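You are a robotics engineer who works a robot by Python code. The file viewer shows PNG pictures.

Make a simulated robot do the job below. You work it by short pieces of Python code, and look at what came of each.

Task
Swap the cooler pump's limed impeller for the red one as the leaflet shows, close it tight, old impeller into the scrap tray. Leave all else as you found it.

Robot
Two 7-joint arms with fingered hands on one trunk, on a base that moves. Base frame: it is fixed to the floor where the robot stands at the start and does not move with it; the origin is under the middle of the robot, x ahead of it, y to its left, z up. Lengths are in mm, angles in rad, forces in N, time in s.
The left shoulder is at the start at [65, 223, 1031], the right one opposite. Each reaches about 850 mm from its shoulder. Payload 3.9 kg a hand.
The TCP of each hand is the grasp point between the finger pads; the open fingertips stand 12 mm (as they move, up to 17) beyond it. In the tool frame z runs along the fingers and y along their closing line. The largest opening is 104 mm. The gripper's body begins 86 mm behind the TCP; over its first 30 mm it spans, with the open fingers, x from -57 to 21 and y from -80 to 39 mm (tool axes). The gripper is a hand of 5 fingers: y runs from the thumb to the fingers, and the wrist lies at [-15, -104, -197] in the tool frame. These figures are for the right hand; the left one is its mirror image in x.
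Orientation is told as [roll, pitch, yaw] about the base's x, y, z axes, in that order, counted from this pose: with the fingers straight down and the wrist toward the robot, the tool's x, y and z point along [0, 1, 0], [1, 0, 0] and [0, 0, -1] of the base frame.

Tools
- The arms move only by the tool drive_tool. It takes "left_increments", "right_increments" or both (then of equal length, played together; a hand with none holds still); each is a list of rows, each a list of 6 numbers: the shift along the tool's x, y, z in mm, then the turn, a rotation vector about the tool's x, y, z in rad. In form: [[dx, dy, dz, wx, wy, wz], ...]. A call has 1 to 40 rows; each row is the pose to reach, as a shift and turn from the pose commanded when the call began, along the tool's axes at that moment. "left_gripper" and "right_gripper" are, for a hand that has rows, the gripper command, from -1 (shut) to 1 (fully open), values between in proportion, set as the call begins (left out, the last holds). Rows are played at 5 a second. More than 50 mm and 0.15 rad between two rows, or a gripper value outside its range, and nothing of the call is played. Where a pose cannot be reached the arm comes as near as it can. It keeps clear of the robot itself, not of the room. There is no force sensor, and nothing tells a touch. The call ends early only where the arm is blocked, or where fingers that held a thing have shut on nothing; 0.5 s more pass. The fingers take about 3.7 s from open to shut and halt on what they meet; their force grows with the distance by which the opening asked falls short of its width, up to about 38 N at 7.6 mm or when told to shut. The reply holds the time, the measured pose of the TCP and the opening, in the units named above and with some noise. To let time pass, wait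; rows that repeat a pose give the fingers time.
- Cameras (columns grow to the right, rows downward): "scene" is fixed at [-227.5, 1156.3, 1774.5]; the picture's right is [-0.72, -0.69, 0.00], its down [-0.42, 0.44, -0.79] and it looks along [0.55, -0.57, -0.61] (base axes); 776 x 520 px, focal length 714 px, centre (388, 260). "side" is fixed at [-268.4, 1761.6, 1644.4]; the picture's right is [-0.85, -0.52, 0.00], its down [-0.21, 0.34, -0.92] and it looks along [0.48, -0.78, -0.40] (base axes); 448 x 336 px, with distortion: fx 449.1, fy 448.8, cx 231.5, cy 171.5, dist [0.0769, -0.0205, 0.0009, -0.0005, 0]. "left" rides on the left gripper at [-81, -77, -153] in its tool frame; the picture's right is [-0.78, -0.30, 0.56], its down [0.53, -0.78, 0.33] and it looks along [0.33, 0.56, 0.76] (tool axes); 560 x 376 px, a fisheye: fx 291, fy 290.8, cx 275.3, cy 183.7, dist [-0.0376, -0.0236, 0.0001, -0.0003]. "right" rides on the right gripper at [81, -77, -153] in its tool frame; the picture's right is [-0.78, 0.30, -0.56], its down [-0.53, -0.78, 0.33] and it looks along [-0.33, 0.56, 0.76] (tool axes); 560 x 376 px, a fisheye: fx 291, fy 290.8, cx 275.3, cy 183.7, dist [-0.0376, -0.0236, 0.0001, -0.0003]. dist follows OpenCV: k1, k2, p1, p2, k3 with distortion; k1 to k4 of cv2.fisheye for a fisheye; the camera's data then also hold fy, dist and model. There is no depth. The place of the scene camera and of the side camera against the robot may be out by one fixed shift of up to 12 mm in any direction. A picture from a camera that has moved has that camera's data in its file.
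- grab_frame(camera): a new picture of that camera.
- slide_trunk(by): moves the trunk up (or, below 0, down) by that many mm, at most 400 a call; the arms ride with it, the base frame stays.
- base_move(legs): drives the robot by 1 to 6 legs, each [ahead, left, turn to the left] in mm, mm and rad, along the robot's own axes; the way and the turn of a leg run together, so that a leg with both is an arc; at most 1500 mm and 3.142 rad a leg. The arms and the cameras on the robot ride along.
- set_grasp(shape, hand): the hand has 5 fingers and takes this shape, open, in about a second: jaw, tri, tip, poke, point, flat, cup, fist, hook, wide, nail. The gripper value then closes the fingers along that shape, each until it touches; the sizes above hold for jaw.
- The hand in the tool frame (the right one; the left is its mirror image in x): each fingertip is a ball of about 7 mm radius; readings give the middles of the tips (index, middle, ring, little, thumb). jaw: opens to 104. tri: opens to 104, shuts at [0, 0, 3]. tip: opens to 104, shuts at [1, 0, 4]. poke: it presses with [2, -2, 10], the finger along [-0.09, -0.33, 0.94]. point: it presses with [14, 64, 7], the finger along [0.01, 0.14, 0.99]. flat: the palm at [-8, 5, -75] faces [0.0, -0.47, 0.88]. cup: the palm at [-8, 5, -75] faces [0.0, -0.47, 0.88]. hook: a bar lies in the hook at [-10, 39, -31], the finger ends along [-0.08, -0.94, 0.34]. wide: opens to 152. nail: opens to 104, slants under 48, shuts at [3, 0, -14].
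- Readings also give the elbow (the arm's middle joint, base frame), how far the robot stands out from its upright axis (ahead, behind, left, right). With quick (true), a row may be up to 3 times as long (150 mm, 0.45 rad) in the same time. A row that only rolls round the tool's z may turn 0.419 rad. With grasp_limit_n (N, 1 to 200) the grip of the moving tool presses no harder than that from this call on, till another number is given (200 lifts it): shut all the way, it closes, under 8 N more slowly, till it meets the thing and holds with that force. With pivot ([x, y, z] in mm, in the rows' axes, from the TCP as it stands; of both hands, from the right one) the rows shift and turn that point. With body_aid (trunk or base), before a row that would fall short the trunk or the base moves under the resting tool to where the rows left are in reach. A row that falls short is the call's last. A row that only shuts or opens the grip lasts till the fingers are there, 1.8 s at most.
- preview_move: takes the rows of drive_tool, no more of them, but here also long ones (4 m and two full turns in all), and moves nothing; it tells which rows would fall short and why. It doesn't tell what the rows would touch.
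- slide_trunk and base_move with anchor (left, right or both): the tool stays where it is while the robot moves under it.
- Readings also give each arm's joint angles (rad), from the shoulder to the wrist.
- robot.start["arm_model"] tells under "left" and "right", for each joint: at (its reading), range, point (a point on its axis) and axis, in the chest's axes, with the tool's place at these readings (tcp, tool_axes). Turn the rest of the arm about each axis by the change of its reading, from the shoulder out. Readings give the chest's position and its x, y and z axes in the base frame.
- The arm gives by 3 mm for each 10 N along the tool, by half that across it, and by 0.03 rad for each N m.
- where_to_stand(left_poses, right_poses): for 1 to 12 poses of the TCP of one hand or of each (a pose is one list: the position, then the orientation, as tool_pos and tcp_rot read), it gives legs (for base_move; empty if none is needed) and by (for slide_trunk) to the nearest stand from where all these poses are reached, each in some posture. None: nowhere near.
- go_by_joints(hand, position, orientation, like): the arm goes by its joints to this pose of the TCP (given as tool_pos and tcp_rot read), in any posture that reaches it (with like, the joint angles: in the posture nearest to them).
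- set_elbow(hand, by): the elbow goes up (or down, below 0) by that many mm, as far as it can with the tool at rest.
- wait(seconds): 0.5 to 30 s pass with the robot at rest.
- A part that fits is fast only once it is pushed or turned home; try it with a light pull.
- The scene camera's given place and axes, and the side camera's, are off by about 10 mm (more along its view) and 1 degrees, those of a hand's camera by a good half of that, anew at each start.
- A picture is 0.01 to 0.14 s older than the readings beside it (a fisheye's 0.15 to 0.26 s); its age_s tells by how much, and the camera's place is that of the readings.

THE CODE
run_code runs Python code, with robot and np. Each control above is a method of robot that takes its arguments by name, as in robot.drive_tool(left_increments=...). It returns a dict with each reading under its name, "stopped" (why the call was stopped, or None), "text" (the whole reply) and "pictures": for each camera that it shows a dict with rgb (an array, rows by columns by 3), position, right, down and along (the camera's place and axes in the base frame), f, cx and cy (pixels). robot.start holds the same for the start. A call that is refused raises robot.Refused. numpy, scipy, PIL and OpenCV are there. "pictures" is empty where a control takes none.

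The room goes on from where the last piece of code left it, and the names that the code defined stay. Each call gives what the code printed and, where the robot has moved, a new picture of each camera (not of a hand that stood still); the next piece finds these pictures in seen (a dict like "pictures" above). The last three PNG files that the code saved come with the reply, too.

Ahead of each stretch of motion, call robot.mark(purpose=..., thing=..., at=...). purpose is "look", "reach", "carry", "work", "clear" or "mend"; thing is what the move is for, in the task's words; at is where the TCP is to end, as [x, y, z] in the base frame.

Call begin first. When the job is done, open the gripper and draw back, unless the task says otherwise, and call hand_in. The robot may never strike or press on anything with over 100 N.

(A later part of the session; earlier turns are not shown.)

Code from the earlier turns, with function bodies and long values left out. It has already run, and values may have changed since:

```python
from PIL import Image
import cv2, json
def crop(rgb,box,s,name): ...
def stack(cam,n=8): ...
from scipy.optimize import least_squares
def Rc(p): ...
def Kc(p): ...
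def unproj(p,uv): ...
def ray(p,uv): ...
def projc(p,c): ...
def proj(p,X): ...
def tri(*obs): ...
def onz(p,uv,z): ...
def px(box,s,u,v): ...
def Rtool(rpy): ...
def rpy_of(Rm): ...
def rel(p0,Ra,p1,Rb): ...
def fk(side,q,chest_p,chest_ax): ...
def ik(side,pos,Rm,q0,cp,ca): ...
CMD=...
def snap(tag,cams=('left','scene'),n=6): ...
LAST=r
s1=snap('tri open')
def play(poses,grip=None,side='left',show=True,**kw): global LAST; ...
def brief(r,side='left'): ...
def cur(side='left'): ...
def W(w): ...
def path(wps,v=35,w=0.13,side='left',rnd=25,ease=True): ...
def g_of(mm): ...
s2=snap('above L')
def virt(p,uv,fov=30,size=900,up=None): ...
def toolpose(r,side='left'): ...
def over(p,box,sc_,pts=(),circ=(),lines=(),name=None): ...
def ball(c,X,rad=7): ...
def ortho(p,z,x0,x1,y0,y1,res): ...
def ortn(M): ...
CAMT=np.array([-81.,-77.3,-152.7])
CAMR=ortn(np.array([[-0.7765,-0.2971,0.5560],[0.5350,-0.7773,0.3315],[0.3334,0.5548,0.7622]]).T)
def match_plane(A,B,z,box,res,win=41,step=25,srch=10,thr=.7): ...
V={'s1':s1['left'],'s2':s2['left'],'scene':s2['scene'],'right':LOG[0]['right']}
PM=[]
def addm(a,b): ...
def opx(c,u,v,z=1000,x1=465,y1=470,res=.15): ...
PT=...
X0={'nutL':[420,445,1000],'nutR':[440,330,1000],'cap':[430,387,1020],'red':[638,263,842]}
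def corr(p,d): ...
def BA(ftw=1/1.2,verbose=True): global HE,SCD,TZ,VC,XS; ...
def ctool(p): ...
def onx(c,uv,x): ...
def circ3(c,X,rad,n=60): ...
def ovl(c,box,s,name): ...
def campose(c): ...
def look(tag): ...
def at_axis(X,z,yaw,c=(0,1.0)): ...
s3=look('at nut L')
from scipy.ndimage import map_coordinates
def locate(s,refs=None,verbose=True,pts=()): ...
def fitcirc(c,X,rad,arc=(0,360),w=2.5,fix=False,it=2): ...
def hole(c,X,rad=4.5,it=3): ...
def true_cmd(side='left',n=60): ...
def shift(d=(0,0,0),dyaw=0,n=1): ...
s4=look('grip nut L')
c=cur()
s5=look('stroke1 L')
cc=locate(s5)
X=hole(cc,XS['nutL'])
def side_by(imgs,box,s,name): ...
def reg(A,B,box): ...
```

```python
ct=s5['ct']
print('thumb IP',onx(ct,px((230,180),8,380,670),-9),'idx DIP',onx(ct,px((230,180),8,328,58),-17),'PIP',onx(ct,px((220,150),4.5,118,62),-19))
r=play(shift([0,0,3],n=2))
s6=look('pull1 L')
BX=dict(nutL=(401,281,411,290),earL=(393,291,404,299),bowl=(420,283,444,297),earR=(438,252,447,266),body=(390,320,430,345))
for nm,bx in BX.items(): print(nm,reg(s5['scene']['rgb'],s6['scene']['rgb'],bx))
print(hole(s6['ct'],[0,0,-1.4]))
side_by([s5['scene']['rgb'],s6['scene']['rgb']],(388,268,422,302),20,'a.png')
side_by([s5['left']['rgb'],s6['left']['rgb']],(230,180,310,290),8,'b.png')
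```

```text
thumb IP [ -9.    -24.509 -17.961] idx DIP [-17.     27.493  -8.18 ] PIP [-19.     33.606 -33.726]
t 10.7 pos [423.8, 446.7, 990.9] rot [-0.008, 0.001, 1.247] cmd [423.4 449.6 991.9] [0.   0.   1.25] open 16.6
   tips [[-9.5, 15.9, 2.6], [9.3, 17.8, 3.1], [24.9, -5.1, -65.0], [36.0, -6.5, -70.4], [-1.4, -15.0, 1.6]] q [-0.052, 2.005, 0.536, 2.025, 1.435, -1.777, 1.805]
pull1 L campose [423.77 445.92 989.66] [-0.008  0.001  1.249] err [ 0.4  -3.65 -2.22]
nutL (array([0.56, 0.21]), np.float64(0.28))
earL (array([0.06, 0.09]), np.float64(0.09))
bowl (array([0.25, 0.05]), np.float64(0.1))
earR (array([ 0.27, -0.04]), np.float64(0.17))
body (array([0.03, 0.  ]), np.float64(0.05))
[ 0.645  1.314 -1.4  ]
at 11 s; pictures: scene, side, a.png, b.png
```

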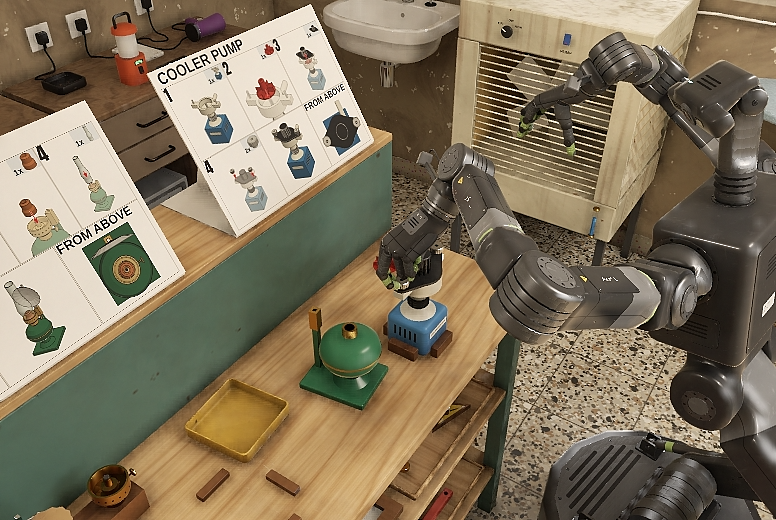

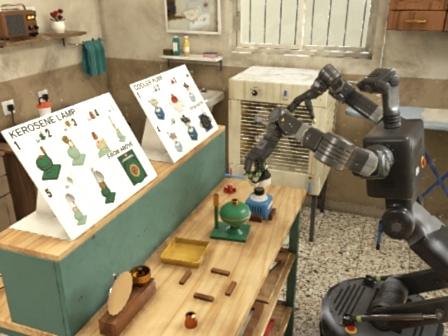

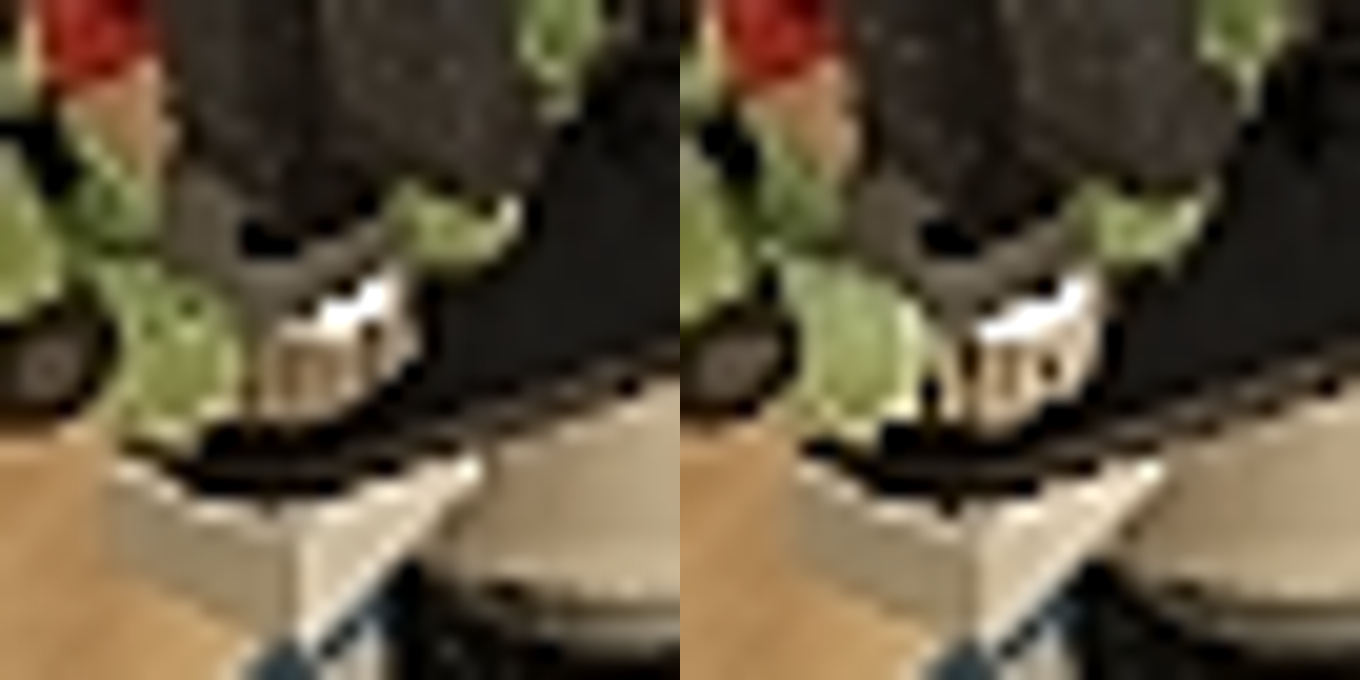

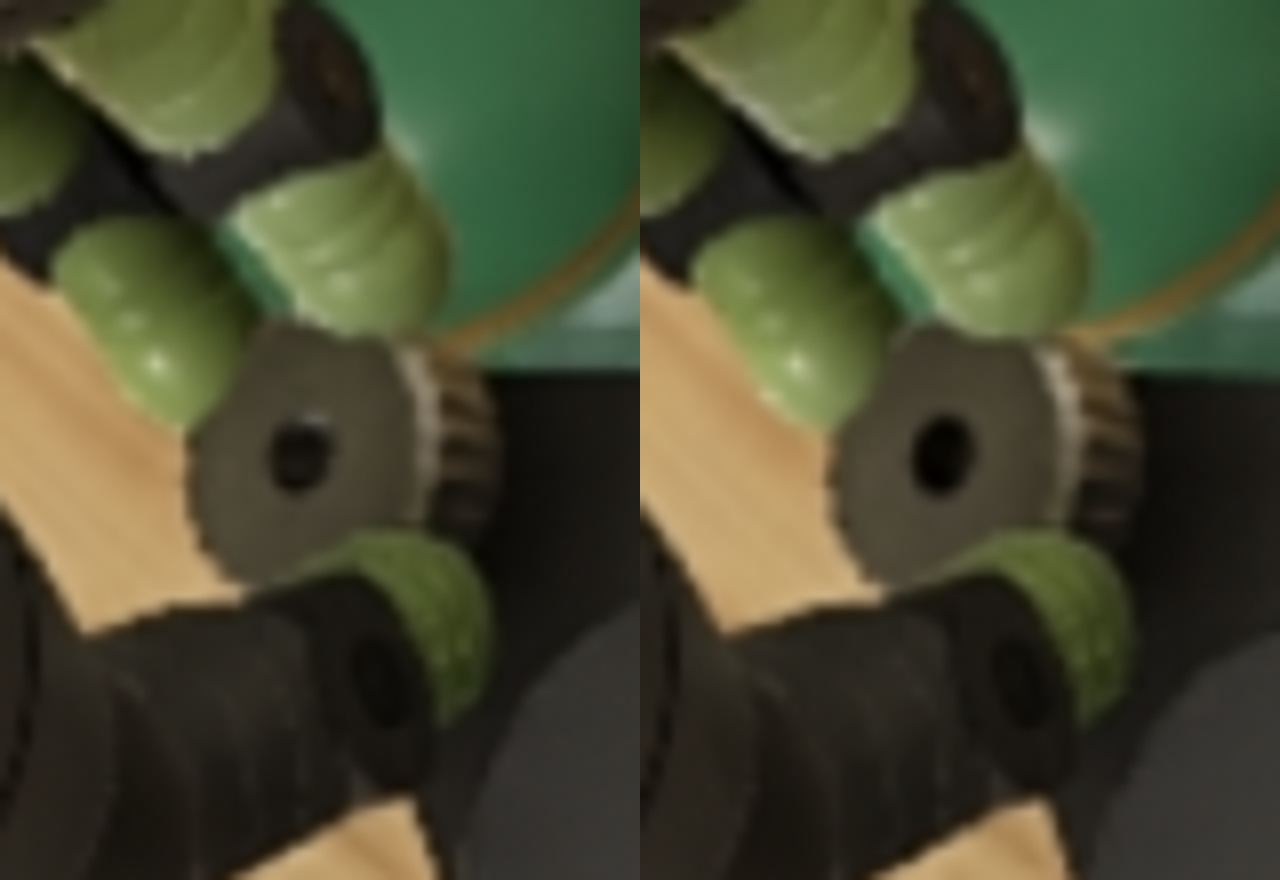

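```python
r=play(shift([0,0,0]),grip=g_of(37))
s7=look('released L');cc=locate(s7)
for nm,bx in BX.items(): print(nm,reg(s1['scene']['rgb'],s7['scene']['rgb'],bx))
side_by([s1['scene']['rgb'],s7['scene']['rgb']],(388,268,422,302),20,'a.png')
ovl(cc,(220,150,460,376),4.5,'b.png')
```

```text
t 12.2 pos [423.4, 448.0, 993.3] rot [0.003, 0.002, 1.249] cmd [423.4 449.6 991.9] [0.   0.   1.25] open 38.6
   tips [[-9.3, 24.7, 3.8], [9.0, 25.2, 3.8], [23.9, -7.5, -58.0], [36.2, -7.6, -61.6], [-0.2, -26.3, 2.5]] q [-0.054, 2.018, 0.539, 2.012, 1.445, -1.782, 1.794]
released L campose [422.9  448.3  994.27] [ 0.003 -0.     1.25 ] err [-0.47 -1.27  2.39]
n floor 0 table 101 med 0.27 vis pose [420.95 449.36 992.59] [0.004 0.001 1.25 ] vis-cmd [-2.42 -0.2   0.71] vis-campose [-1.95  1.06 -1.68]
nutL (array([-0.67,  0.27]), np.float64(0.27))
earL (array([-0.69,  0.23]), np.float64(0.44))
bowl (array([-0.16,  0.1 ]), np.float64(0.13))
earR (array([-0.28,  0.08]), np.float64(0.23))
body (array([-0.55,  0.17]), np.float64(0.14))
at 12 s; pictures: scene, left, side, a.png, b.png
```

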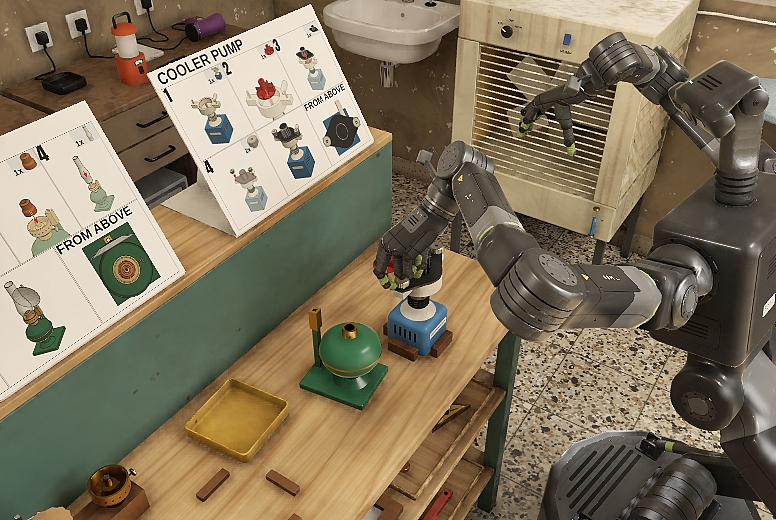

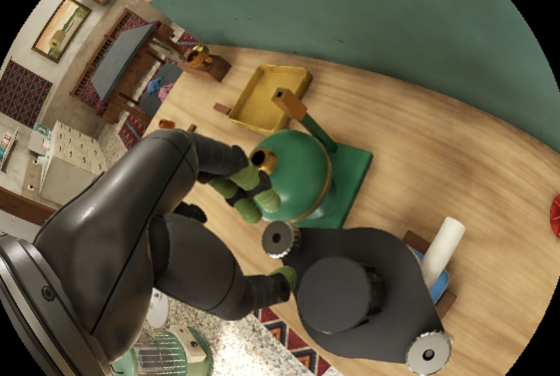

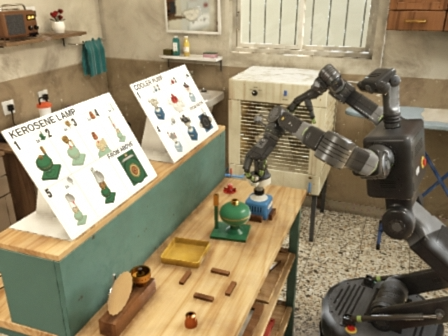

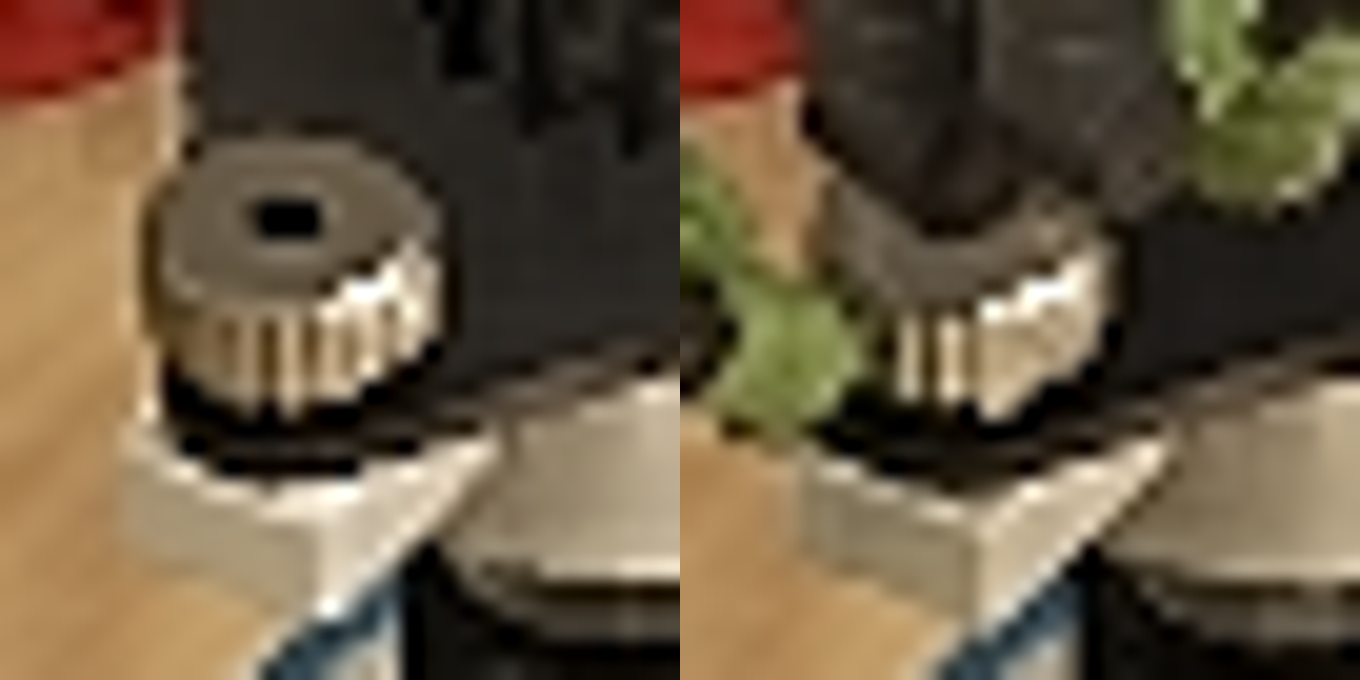

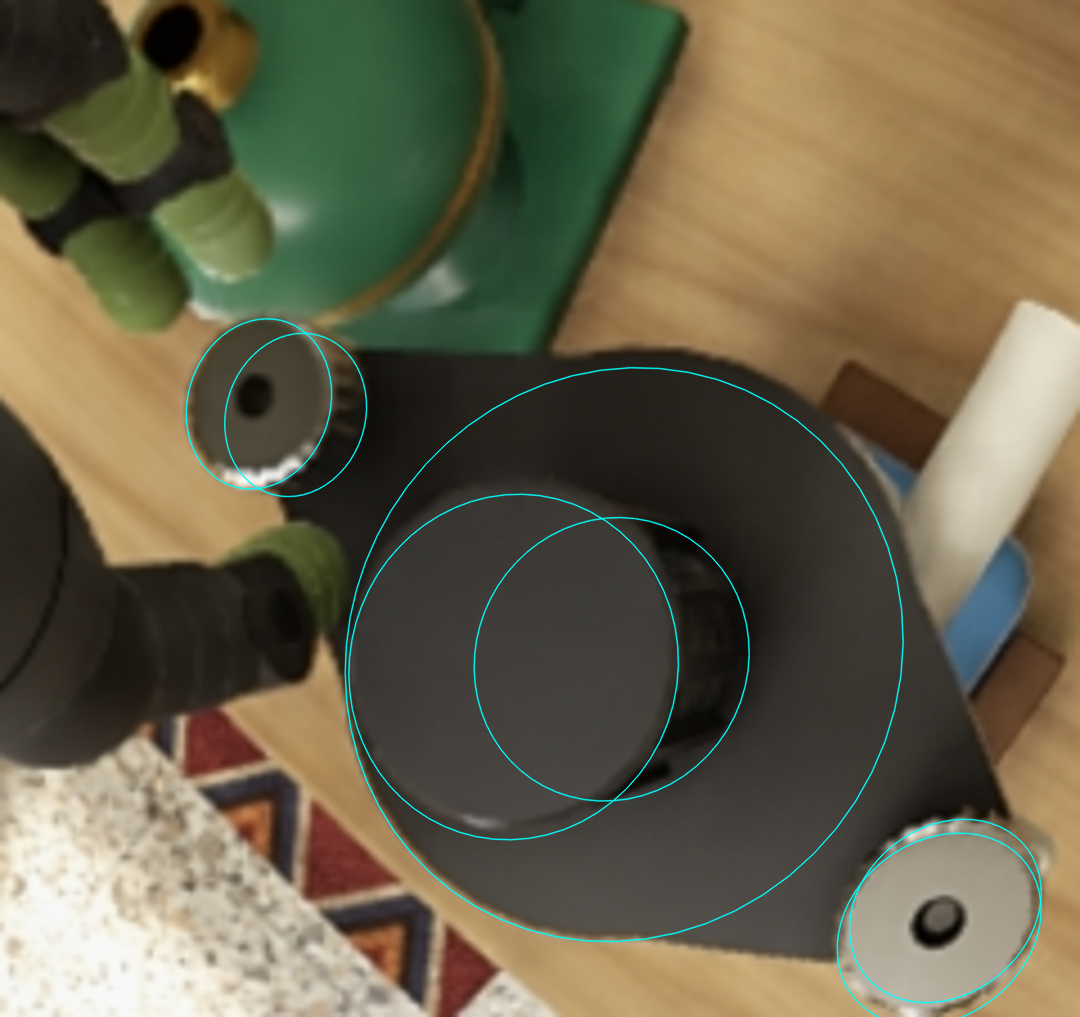

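```python
def avgview(s):
    p1,R1=campose(s['left']);p2,R2=toolpose(s['r']);p=(p1+p2)/2;Rm=ortn(R1+R2)
    q=dict(s['left']);q['position']=p+Rm@CAMT;q['right'],q['down'],q['along']=(Rm@CAMR).T;return q
def addm2(a,b,A,B):
    for z,box,res,kw in ((0,(-900,1300,-1300,2200),3,dict(win=31,step=24,srch=8)),(TZ,(200,750,50,1100),1.,dict(win=51,step=22,srch=6))):
        m=match_plane(A,B,z,box,res,**kw);print(a,b,round(z),len(m),end='; ')
        if len(m): PM.append((a,b,z,unproj(V[a],m[:,0]),m[:,1]))
V['s1']=avgview(s1);V['s2']=avgview(s2);V['s3']=avgview(s3);V['s4']=avgview(s4);V['s7']=avgview(s7);V['s5']=avgview(s5);V['s6']=avgview(s6)
locate(s6)
for a,A in (('s2',VC['s2']),('scene',s7['sc'])): addm2(a,'s3',A,s3['cv'])
addm2('s3','s4',s3['cv'],s4['cv'])
addm2('scene','s1',s7['sc'],VC['s1']);addm2('scene','right',s7['sc'],VC['right'])
for a,A in (('s1',VC['s1']),('s3',s3['cv']),('scene',s7['sc']),('right',VC['right'])): addm2(a,'s7',A,s7['cv'])
addm2('s7','s5',s7['c'],s5['c']);addm2('s7','s6',s7['c'],s6['c'])
for n in ('nutL','nutR'): PT[n]['s3']=proj(s3['cv'],hole(s3['cv'],XS[n]))[0]
BA(1/2.,2)
ims=[ortho(c,922,490,570,515,595,.2) for c in (VC['s1'],VC['s3'],VC['s7'],VC['scene'])]
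ims2=[ortho(c,903,430,510,490,570,.2) for c in (VC['s2'],VC['s3'],VC['s7'],VC['scene'])]
Image.fromarray(np.vstack([np.hstack(ims),np.hstack(ims2)])).save('a.png')
```

```text
n floor 0 table 97 med 0.29 vis pose [422.14 448.5  989.18] [-0.005  0.001  1.249] vis-cmd [-1.23 -1.06 -2.7 ] vis-campose [-1.64  2.59 -0.48]
s2 s3 0 174; s2 s3 802 37; scene s3 0 3; scene s3 802 24; s3 s4 0 207; s3 s4 802 44; scene s1 0 9; scene s1 802 31; scene right 0 10; scene right 802 23; s1 s7 0 0; s1 s7 802 19; s3 s7 0 0; s3 s7 802 1; scene s7 0 0; scene s7 802 20; right s7 0 0; right s7 802 47; s7 s5 0 17; s7 s5 802 52; s7 s6 0 63; s7 s6 802 84; s1 s2 0 88 0.09; s1 s2 812 51 0.2; s1 scene 0 12 0.1; s1 scene 812 14 0.19; s2 scene 0 8 0.05; s2 scene 812 10 0.12; s1 right 0 115 0.07; s1 right 812 68 0.18; s2 right 0 93 0.12; s2 right 812 42 0.24; right scene 0 17 0.11; right scene 812 18 0.08; s2 s3 0 174 0.05; s2 s3 802.1513448134918 37 0.15; scene s3 0 3 0.09; scene s3 802.1513448134918 24 0.33; s3 s4 0 207 0.07; s3 s4 802.1513448134918 44 0.16; scene s1 0 9 0.09; scene s1 802.1513448134918 31 0.21; scene right 0 10 0.05; scene right 802.1513448134918 23 0.17; s1 s7 802.1513448134918 19 0.46; s3 s7 802.1513448134918 1 0.46; scene s7 802.1513448134918 20 0.25; right s7 802.1513448134918 47 0.3; s7 s5 0 17 3.46; s7 s5 802.1513448134918 52 1.31; s7 s6 0 63 0.14; s7 s6 802.1513448134918 84 0.18; nutL s1 [-0.03 -0.  ]; nutL s2 [ 0.   -0.23]; nutL scene [-0.02 -0.04]; nutL s3 [0.02 0.19]; nutR s1 [0.01 0.13]; nutR s2 [ 0.02 -0.06]; nutR scene [-0.16  0.21]; nutR s3 [-0.06 -0.13]; cap s1 [ 0.08 -0.05]; cap s2 [0.11 0.15]; cap scene [-0.16 -0.35]; red s1 [-0.27 -0.2 ]; red right [-0.09  0.33]; red scene [-0.03 -0.04]; ft [ 1.52 -0.92]; ft [ 1.56 -0.59]; ft [ 0.32 -0.04]; 
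HE [ 1.702 -2.498  3.257 -7.422  3.29   6.507] [0.641 0.628 1.109 1.928 1.564 2.722] 
scene [ -6.806   9.171 -12.721   2.459   1.427  -1.531] right [-6.744  4.87   3.855 -0.454  2.667  2.995] table 801.0506376135513 0.9954449517511234
[[ 0.09  -0.331 -0.344  0.339 -0.846 -1.818]
 [ 0.175  0.365  0.28  -0.624 -0.159 -0.794]
 [-1.069 -0.532 -0.982  0.129 -0.304  0.484]
 [ 0.456  0.242  0.551  0.141  0.619  0.588]
 [-0.058 -0.06  -0.093 -0.267 -0.989 -3.035]
 [ 0.48   1.247 -0.263 -0.124  2.038  5.837]
 [-0.254 -0.869  0.87   0.079 -0.639 -1.085]]
nutL [424.975 446.972 989.4  ] [0.447 0.331 1.201]
nutR [446.243 328.793 989.15 ] [0.561 0.448 1.216]
cap [ 435.088  387.556 1009.926] [0.479 0.371 1.225]
red [640.729 263.591 834.666] [0.923 0.938 1.212]
at 12 s; pictures: a.png
```

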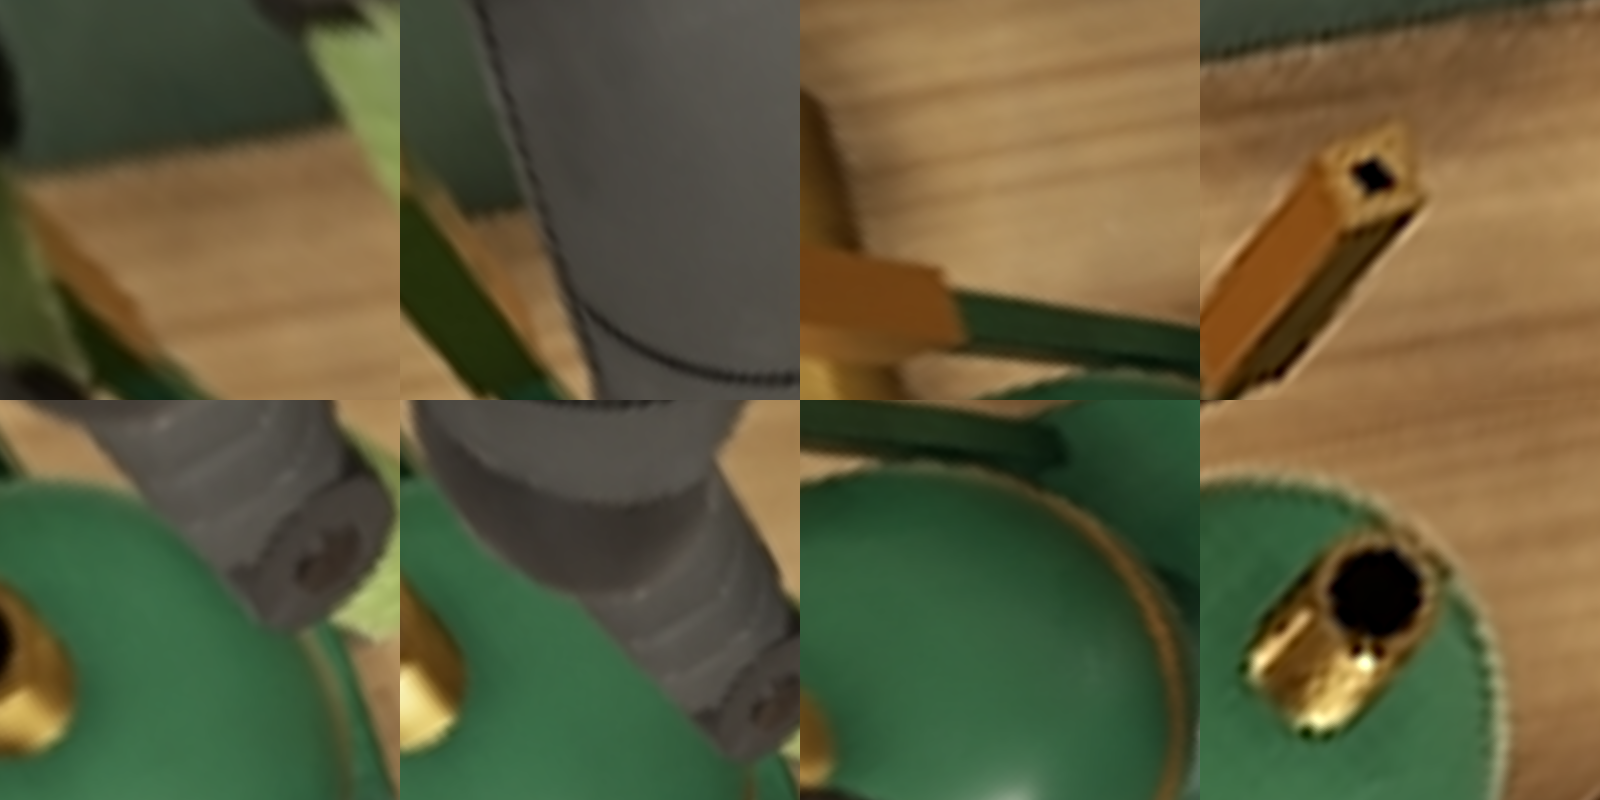

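```python
PM=[m for m in PM if 's5' not in m[:2]];V.pop('s5')
Xn=tri((VC['scene'],(350,326)),(VC['s2'],(273,343)),(VC['s7'],(258,157)));Xp=tri((VC['scene'],(315,309)),(VC['s3'],(179,328)),(VC['s7'],(279,95)))
print(Xn,Xp)
X0['neck']=Xn[0];X0['post']=Xp[0];PT['neck']={};PT['post']={};rows=[[],[]]
def blob(c,X,rad,it=3):
    X=np.array(X,float);h=rad+2;res=h/60
    for _ in range(it):
        o=ortho(c,X[2],X[0]-h,X[0]+h,X[1]-h,X[1]+h,res).astype(float)[...,0]
        i,j=np.indices(o.shape);dx=h-i*res;dy=h-j*res;d=np.hypot(dx,dy)
        bg=np.median(o[(d>rad-1)&(d<rad)]);lo=o[d<rad].min()
        w=np.clip(((bg-o)/(bg-lo)-.35)/.25,0,1)*(d<rad)
        X[0]+=(w*dx).sum()/w.sum();X[1]+=(w*dy).sum()/w.sum()
    return X
for k in ('s2','s3','s7','s6','scene'):
    c=VC[k]
    for i,(n,rad) in enumerate((('neck',11),('post',5.5))):
        X=blob(c,X0[n],rad);PT[n][k]=proj(c,X)[0];print(k,n,X)
        o=ortho(c,X[2],X[0]-15,X[0]+15,X[1]-15,X[1]+15,.125)[:240,:240].copy();cv2.drawMarker(o,(120,120),(0,255,255),cv2.MARKER_CROSS,10,1);cv2.circle(o,(120,120),int(8*(9 if i==0 else 4)),(0,255,255));rows[i].append(o)
Image.fromarray(np.vstack([np.hstack(r_) for r_ in rows])).save('a.png')
```

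```text
(array([443.117, 557.506, 937.339]), [0.6, 3.2, 2.7]) (array([506.893, 580.837, 952.787]), [0.2, 1.0, 0.9])
s2 neck [443.426 559.897 937.339]
s2 post [507.032 580.678 952.787]
s3 neck [443.327 559.915 937.339]
s3 post [506.748 580.514 952.787]
s7 neck [443.476 560.13  937.339]
s7 post [507.705 580.39  952.787]
s6 neck [441.551 560.457 937.339]
s6 post [507.832 580.2   952.787]
scene neck [443.274 560.087 937.339]
scene post [506.952 582.505 952.787]
at 12 s; pictures: a.png
```

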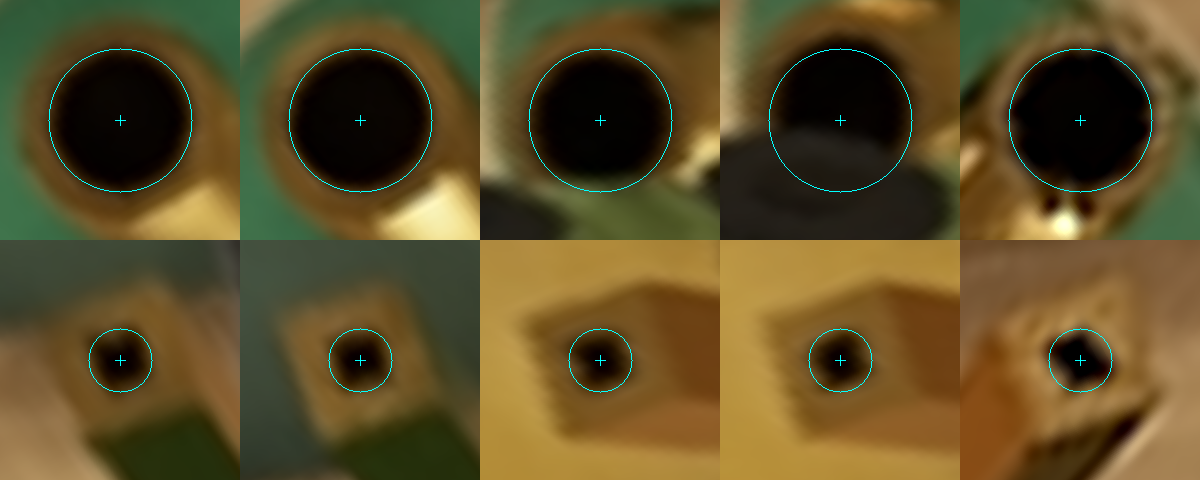

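```python
PT['neck'].pop('s6')
BA(1/2.,2)
REF={k:VC[k] for k in ('s1','s3','scene','right','s7')}
def vpose(k,s):
    s['ct']=ctool(s['left']);s['c']=corr(avgview(s),HE);s['sc']=corr(s['scene'],SCD);cc=VC[k];ct=s['ct']
    Rm=Rc(cc)@Rc(ct).T;p=cc['position']-Rm@ct['position'];s['cv']=cc;s['pv']=p;s['Rv']=Rm
    X=hole(cc,XS['nutL']);print(k,p,rpy_of(Rm),'vis-cmd',p-s['cmd'][:3],'nutL',X,'in tool',Rm.T@(X-p),'nutR',hole(cc,XS['nutR']))
for k,s in (('s3',s3),('s4',s4),('s6',s6),('s7',s7)): vpose(k,s)
tc=true_cmd()
```

```text
s1 s2 0 88 0.09; s1 s2 812 51 0.2; s1 scene 0 12 0.1; s1 scene 812 14 0.18; s2 scene 0 8 0.05; s2 scene 812 10 0.14; s1 right 0 115 0.07; s1 right 812 68 0.19; s2 right 0 93 0.13; s2 right 812 42 0.24; right scene 0 17 0.11; right scene 812 18 0.09; s2 s3 0 174 0.05; s2 s3 802.1513448134918 37 0.14; scene s3 0 3 0.07; scene s3 802.1513448134918 24 0.33; s3 s4 0 207 0.06; s3 s4 802.1513448134918 44 0.16; scene s1 0 9 0.09; scene s1 802.1513448134918 31 0.21; scene right 0 10 0.04; scene right 802.1513448134918 23 0.16; s1 s7 802.1513448134918 19 0.35; s3 s7 802.1513448134918 1 0.55; scene s7 802.1513448134918 20 0.25; right s7 802.1513448134918 47 0.28; s7 s6 0 63 0.16; s7 s6 802.1513448134918 84 0.16; nutL s1 [-0.06 -0.01]; nutL s2 [ 0.   -0.25]; nutL scene [-0.03 -0.04]; nutL s3 [0.04 0.19]; nutR s1 [0.   0.12]; nutR s2 [ 0.02 -0.06]; nutR scene [-0.19  0.19]; nutR s3 [-0.04 -0.12]; cap s1 [ 0.07 -0.05]; cap s2 [0.13 0.15]; cap scene [-0.18 -0.36]; red s1 [-0.24 -0.21]; red right [-0.11  0.33]; red scene [-0.05 -0.04]; neck s2 [-0.03  0.02]; neck s3 [-0.06 -0.05]; neck s7 [-0.02  0.14]; neck scene [-0.1   0.04]; post s2 [-0.03  0.02]; post s3 [-0.02 -0.01]; post s7 [ 0.05 -0.01]; post s6 [-0.04  0.05]; post scene [0.01 0.02]; ft [ 1.2  -0.32]; ft [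 1.22 -0.  ]; ft [-0.03  0.71]; 
HE [ 1.803 -2.852  3.546 -7.231  3.844  6.067] [0.626 0.613 1.099 1.92  1.469 2.711] 
scene [ -7.807   9.16  -11.577   2.545   2.477  -1.347] right [-6.55   4.997  4.071 -1.223  3.018  2.906] table 800.9015867700217 0.9735141188097345
[[ 0.236 -0.261 -0.46   0.217 -0.578 -1.127]
 [ 0.149  0.379  0.322 -0.398 -0.03  -0.327]
 [-1.074 -0.56  -0.957  0.32  -0.163  0.963]
 [ 0.452  0.219  0.569  0.322  0.759  1.049]
 [ 0.199  0.509 -0.189 -0.42  -0.271 -1.128]
 [-0.083 -0.34   0.758 -0.164  0.12   0.723]]
nutL [425.112 446.434 989.203] [0.441 0.328 1.188]
nutR [446.298 328.285 989.015] [0.563 0.445 1.204]
cap [ 435.194  387.039 1009.735] [0.477 0.367 1.213]
red [640.557 262.887 834.55 ] [0.922 0.939 1.188]
neck [443.721 559.461 936.879] [0.553 0.414 1.099]
post [508.241 580.902 951.248] [0.61  0.542 1.099]
s3 [423.119 447.142 991.88 ] [-0.004 -0.001 -0.681] vis-cmd [-0.252 -2.425  2.196] nutL [425.205 446.333 989.203] in tool [0.695 2.128 2.675] nutR [446.209 328.396 989.015]
s4 [422.875 447.059 989.606] [-0.005 -0.001 -0.681] vis-cmd [-0.496 -2.508  1.722] nutL [424.91  446.694 989.203] in tool [1.    1.811 0.399] nutR [446.788 328.928 989.015]
s6 [423.864 447.007 989.858] [-0.008  0.001  1.247] vis-cmd [ 0.493 -2.56  -2.026] nutL [423.24  450.518 989.203] in tool [1.713 3.132 0.637] nutR [444.033 331.183 989.015]
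s7 [422.859 447.585 993.641] [0.003 0.001 1.251] vis-cmd [-0.512 -1.982  1.757] nutL [425.115 447.977 989.203] in tool [-2.03   1.085  4.431] nutR [446.426 329.149 989.015]
true cmd [422.352 448.122 993.535] [0.004 0.002 1.25 ] rms 0.4095101079839864 diff [-1.02  -1.445  1.651]
at 12 s; pictures: scene, side
```

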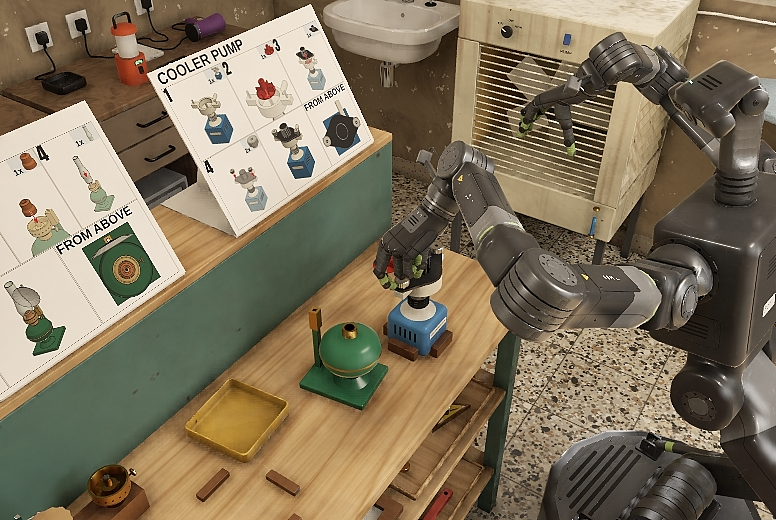

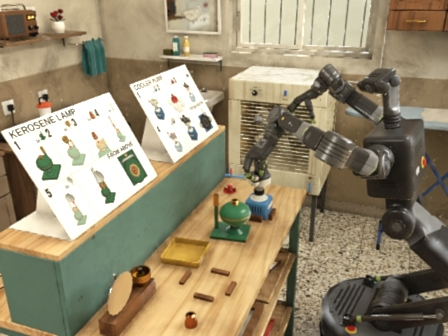

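```python
off=np.array([-0.45,-2.3,1.8]);GC=np.array([1.2,2.6])
def ax(X,z,yaw,c=None):
    c=GC if c is None else c
    return np.r_[X[:2],z]-Rtool([0,0,yaw])@np.r_[c,0]-off,Rtool([0,0,yaw])
def axw(X,z,yaw,c=None): return list(ax(X,z,yaw,c)[0])+[yaw]
def prof(T):
    n=1
    while True:
        sp=np.array([min(1,(i+1)/2.,(n-i)/2.5) for i in range(n)])
        if sp.sum()>=T: return np.cumsum(sp)/sp.sum()
        n+=1
def turn(X,y1,zf,w=0.145,c=None):
    y0=cur()[5];ss=prof(abs(y1-y0)/w);e=CMD['left'][0]-ax(X,zf(0),y0,c)[0];out=[]
    for s in ss:
        p,Rm=ax(X,zf(s),y0+(y1-y0)*s,c);out.append((p+e*max(0,1-s*3),Rm))
    return out
def prev(poses,side='left'):
    p0,Ra=CMD[side];t=robot.preview_move(**{side+'_increments':[[float(x) for x in rel(p0,Ra,p,Rm)] for p,Rm in poses]})['text'].split('\n')[0];return t
NL=np.array([425.3,447.7,989.4])
r=play(turn(NL,-0.72,lambda s:993.6-5*s**2))
r=play(shift(),grip=-1,grasp_limit_n=20)
s8=look('grip2 L');cc=locate(s8);X=hole(cc,NL);print(X,'nut in tool',s8['Rv'].T@(X-s8['pv']),hole(cc,XS['nutR']))
ps=turn(NL,2.42,lambda s:988.6+.6*s+3*max(0,(s-.75)/.25));t=prev(ps);print(t)
assert 'every' in t and r['left_opening']>14
r=play(ps)
s9=look('stroke2 L');cc=locate(s9);X=hole(cc,NL);print(X,'nut in tool',s9['Rv'].T@(X-s9['pv']))
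for nm,bx in BX.items(): print(nm,reg(s1['scene']['rgb'],s9['scene']['rgb'],bx))
side_by([s1['scene']['rgb'],s9['scene']['rgb']],(388,268,422,302),20,'a.png')
side_by([s8['left']['rgb'],s9['left']['rgb']],(230,180,330,290),7,'b.png')
```

```text
t 15.7 pos [423.1, 449.4, 988.5] rot [0.0, -0.001, -0.719] cmd [423.  450.8 986.8] [ 0.    0.   -0.72] open 38.6
   tips [[-9.3, 24.7, 3.8], [9.0, 25.2, 3.8], [25.0, -7.6, -55.3], [36.2, -7.6, -61.6], [-0.2, -26.3, 2.5]] q [0.225, 1.604, 0.443, 1.702, 1.997, -1.471, -0.497]
t 17.6 pos [423.1, 449.5, 988.1] rot [0.001, -0.002, -0.719] cmd [423.  450.8 986.8] [ 0.    0.   -0.72] open 21.4
   tips [[-9.6, 16.2, 4.0], [9.1, 17.8, 3.1], [24.6, -7.3, -61.2], [35.7, -7.0, -67.2], [0.1, -14.6, 2.5]] q [0.227, 1.6, 0.445, 1.702, 1.995, -1.471, -0.496]
grip2 L campose [423.28 446.79 988.28] [ 0.002 -0.004 -0.718] err [ 0.27 -4.02  1.48]
n floor 340 table 122 med 0.09 vis pose [422.68 448.22 987.67] [ 0.    -0.002 -0.717] vis-cmd [-0.32 -2.59  0.87] vis-campose [-0.59  1.43 -0.61]
[425.15  447.566 989.4  ] nut in tool [ 1.127  2.292 -1.725] [446.046 328.869 989.015]
every row is in reach
t 22.5 pos [427.5, 447.7, 990.1] rot [0.008, 0.001, 2.418] cmd [428.5 449.2 990.4] [0.   0.   2.42] open 18.3
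   tips [[-10.0, 15.0, 4.9], [9.1, 17.3, 3.0], [25.5, -4.8, -64.8], [37.2, -4.8, -70.6], [0.1, -14.6, 2.5]] q [-0.314, 2.409, 0.405, 1.552, 2.028, -1.95, 2.681]
stroke2 L campose [427.1  446.49 988.69] [ 0.006 -0.001  2.419] err [-1.39 -2.69 -1.71]
n floor 1 table 68 med 0.32 vis pose [427.56 446.46 989.08] [ 0.005 -0.001  2.396] vis-cmd [-0.93 -2.72 -1.32] vis-campose [ 0.46 -0.03  0.39]
[424.969 447.099 989.4  ] nut in tool [ 1.294  2.334 -0.31 ]
nutL (array([0.95, 1.05]), np.float64(1.11))
earL (array([-0.58,  0.31]), np.float64(0.31))
bowl (array([-0.27,  0.12]), np.float64(0.11))
earR (array([-0.28,  0.13]), np.float64(0.23))
body (array([-0.59,  0.24]), np.float64(0.16))
at 23 s; pictures: scene, left, side, a.png, b.png
```

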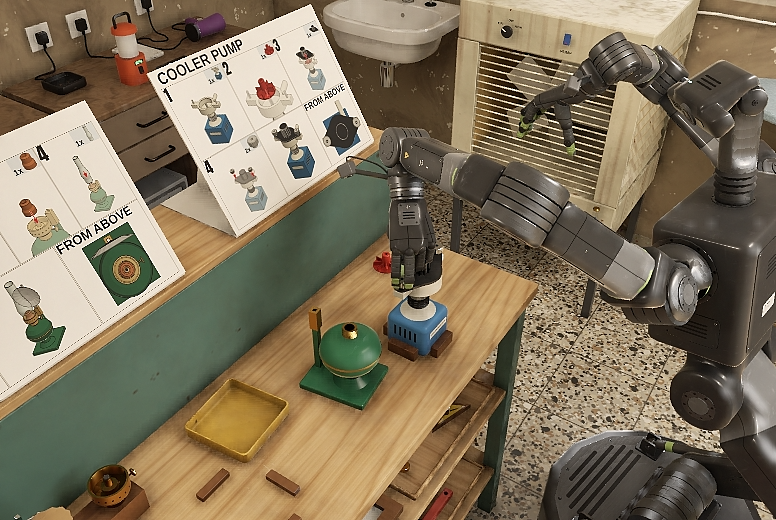

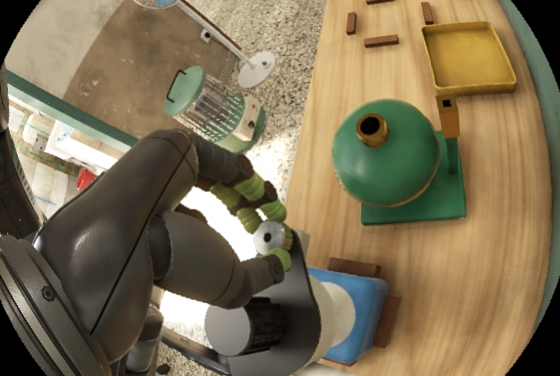

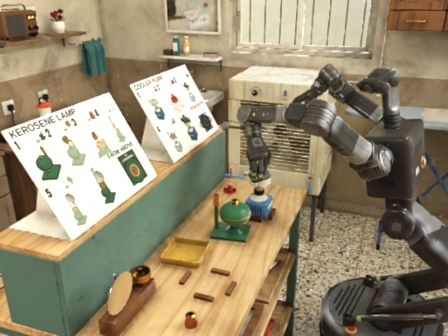

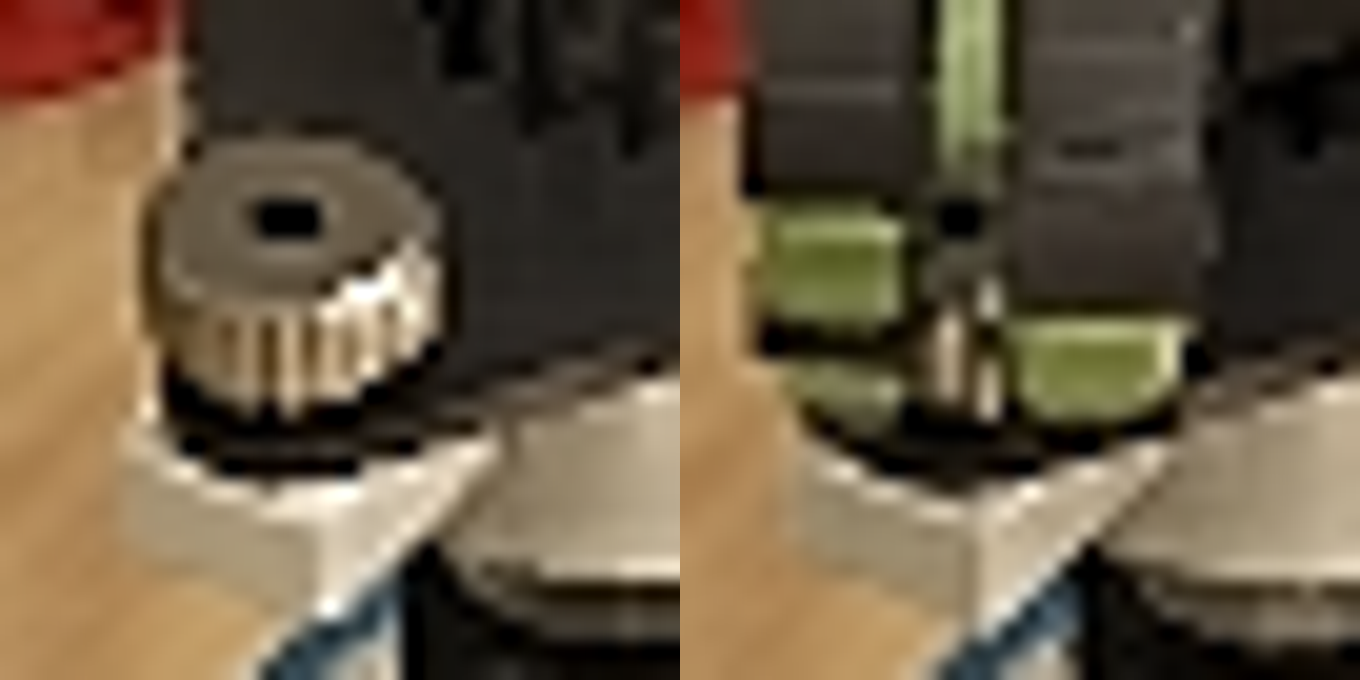

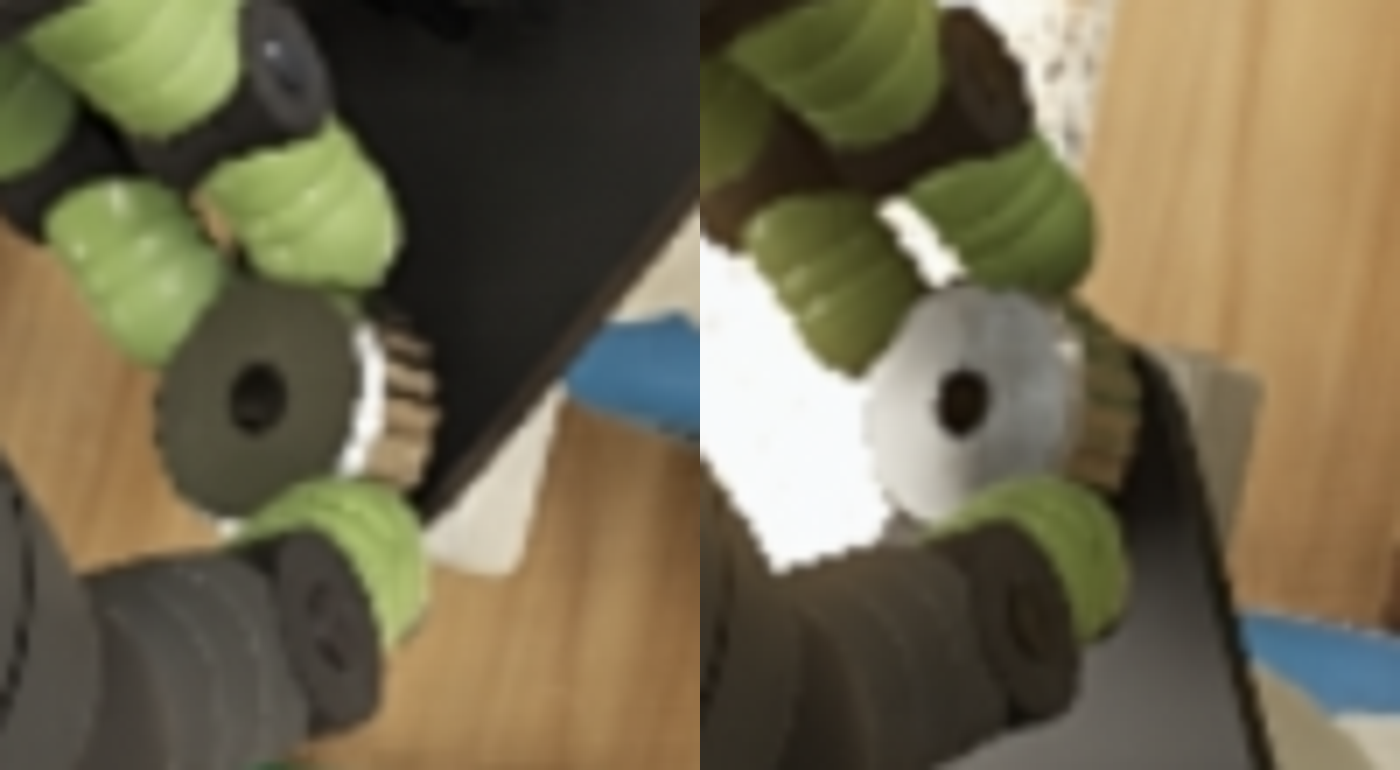

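```python
CAP=XS['cap'].copy()
def sm(x): x=np.clip(x,0,1);return x*x*(3-2*x)
def swing(X,y1,z1,w=0.28,lift=18):
    """open-handed return; lifts where the thumb passes the strainer cap"""
    y0=cur()[5];z0=CMD['left'][0][2]+off[2];ss=prof(abs(y1-y0)/w)
    away=np.r_[(X-CAP)[:2],0];away/=np.linalg.norm(away);yc=np.arctan2(away[1],away[0])
    e=CMD['left'][0]-ax(X,z0,y0)[0];out=[]
    for s in ss:
        y=y0+(y1-y0)*s
        lo,hi=min(y0,y1),max(y0,y1)
        edge=min(1.3,(hi-yc) if y>yc else (yc-lo))
        k=sm((edge-abs(y-yc))/max(edge-.36,.1))
        p,Rm=ax(X,(z0+(z1-z0)*s)*(1-k)+(z1+lift)*k,y);out.append((p+5*k*away+e*(1-s),Rm))
    return out
def nutstate(tag,X,ref=None):
    s=look(tag);zs=(s['p'][2]+LAST['left_tool_pos'][2])/2
    print('   z lag behind free pose',round(s['cmd'][2]+off[2]-zs,2),'nut in tool(z=-1)',hole(s['ct'],[1.2,2.5,-1]));return s
r=play(shift(),grip=g_of(35))
s10=look('released2');cc=locate(s10);print(hole(cc,NL))
ps=swing(NL,-0.72,989.2);print([(p.round(1).tolist(),round(rpy_of(R_)[2],2)) for p,R_ in ps],prev(ps))
try:
    r=play(ps)
    s11=look('back');cc=locate(s11);print(hole(cc,NL),hole(cc,XS['nutR']))
except robot.Refused as e: print('refused',e)
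side_by([s1['scene']['rgb'],s10['scene']['rgb']],(388,268,422,302),20,'a.png')
```

```text
t 24.0 pos [426.3, 447.7, 991.3] rot [-0.003, 0.001, 2.417] cmd [428.5 449.2 990.4] [0.   0.   2.42] open 35.5
   tips [[-9.0, 23.4, 5.5], [8.6, 25.4, 4.0], [24.5, -5.7, -58.0], [36.2, -9.1, -64.2], [0.0, -25.1, 2.7]] q [-0.312, 2.41, 0.405, 1.548, 2.025, -1.95, 2.681]
released2 campose [425.45 447.31 992.53] [-0.001  0.     2.419] err [-3.05 -1.87  2.13]
n floor 3 table 101 med 0.26 vis pose [427.37 447.59 992.11] [-0.     0.001  2.417] vis-cmd [-1.13 -1.6   1.71] vis-campose [ 1.92  0.28 -0.42]
[424.472 448.011 989.4  ]
[([428.1, 450.6, 995.8], np.float64(2.29)), ([427.2, 453.1, 1005.4], np.float64(2.02)), ([426.6, 452.6, 1005.4], np.float64(1.75)), ([425.9, 452.2, 1005.4], np.float64(1.48)), ([425.2, 451.7, 1004.2], np.float64(1.21)), ([424.7, 450.0, 998.3], np.float64(0.94)), ([424.3, 448.3, 991.5], np.float64(0.68)), ([423.8, 447.9, 988.5], np.float64(0.41)), ([423.3, 448.5, 988.2], np.float64(0.14)), ([423.0, 449.1, 988.0], np.float64(-0.13)), ([422.9, 449.9, 987.7], np.float64(-0.4)), ([422.9, 450.5, 987.5], np.float64(-0.61)), ([423.0, 450.8, 987.4], np.float64(-0.72))] every row is in reach
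refused row 2 steps farther than a row can; nothing moved
at 24 s; pictures: scene, left, side, a.png
```

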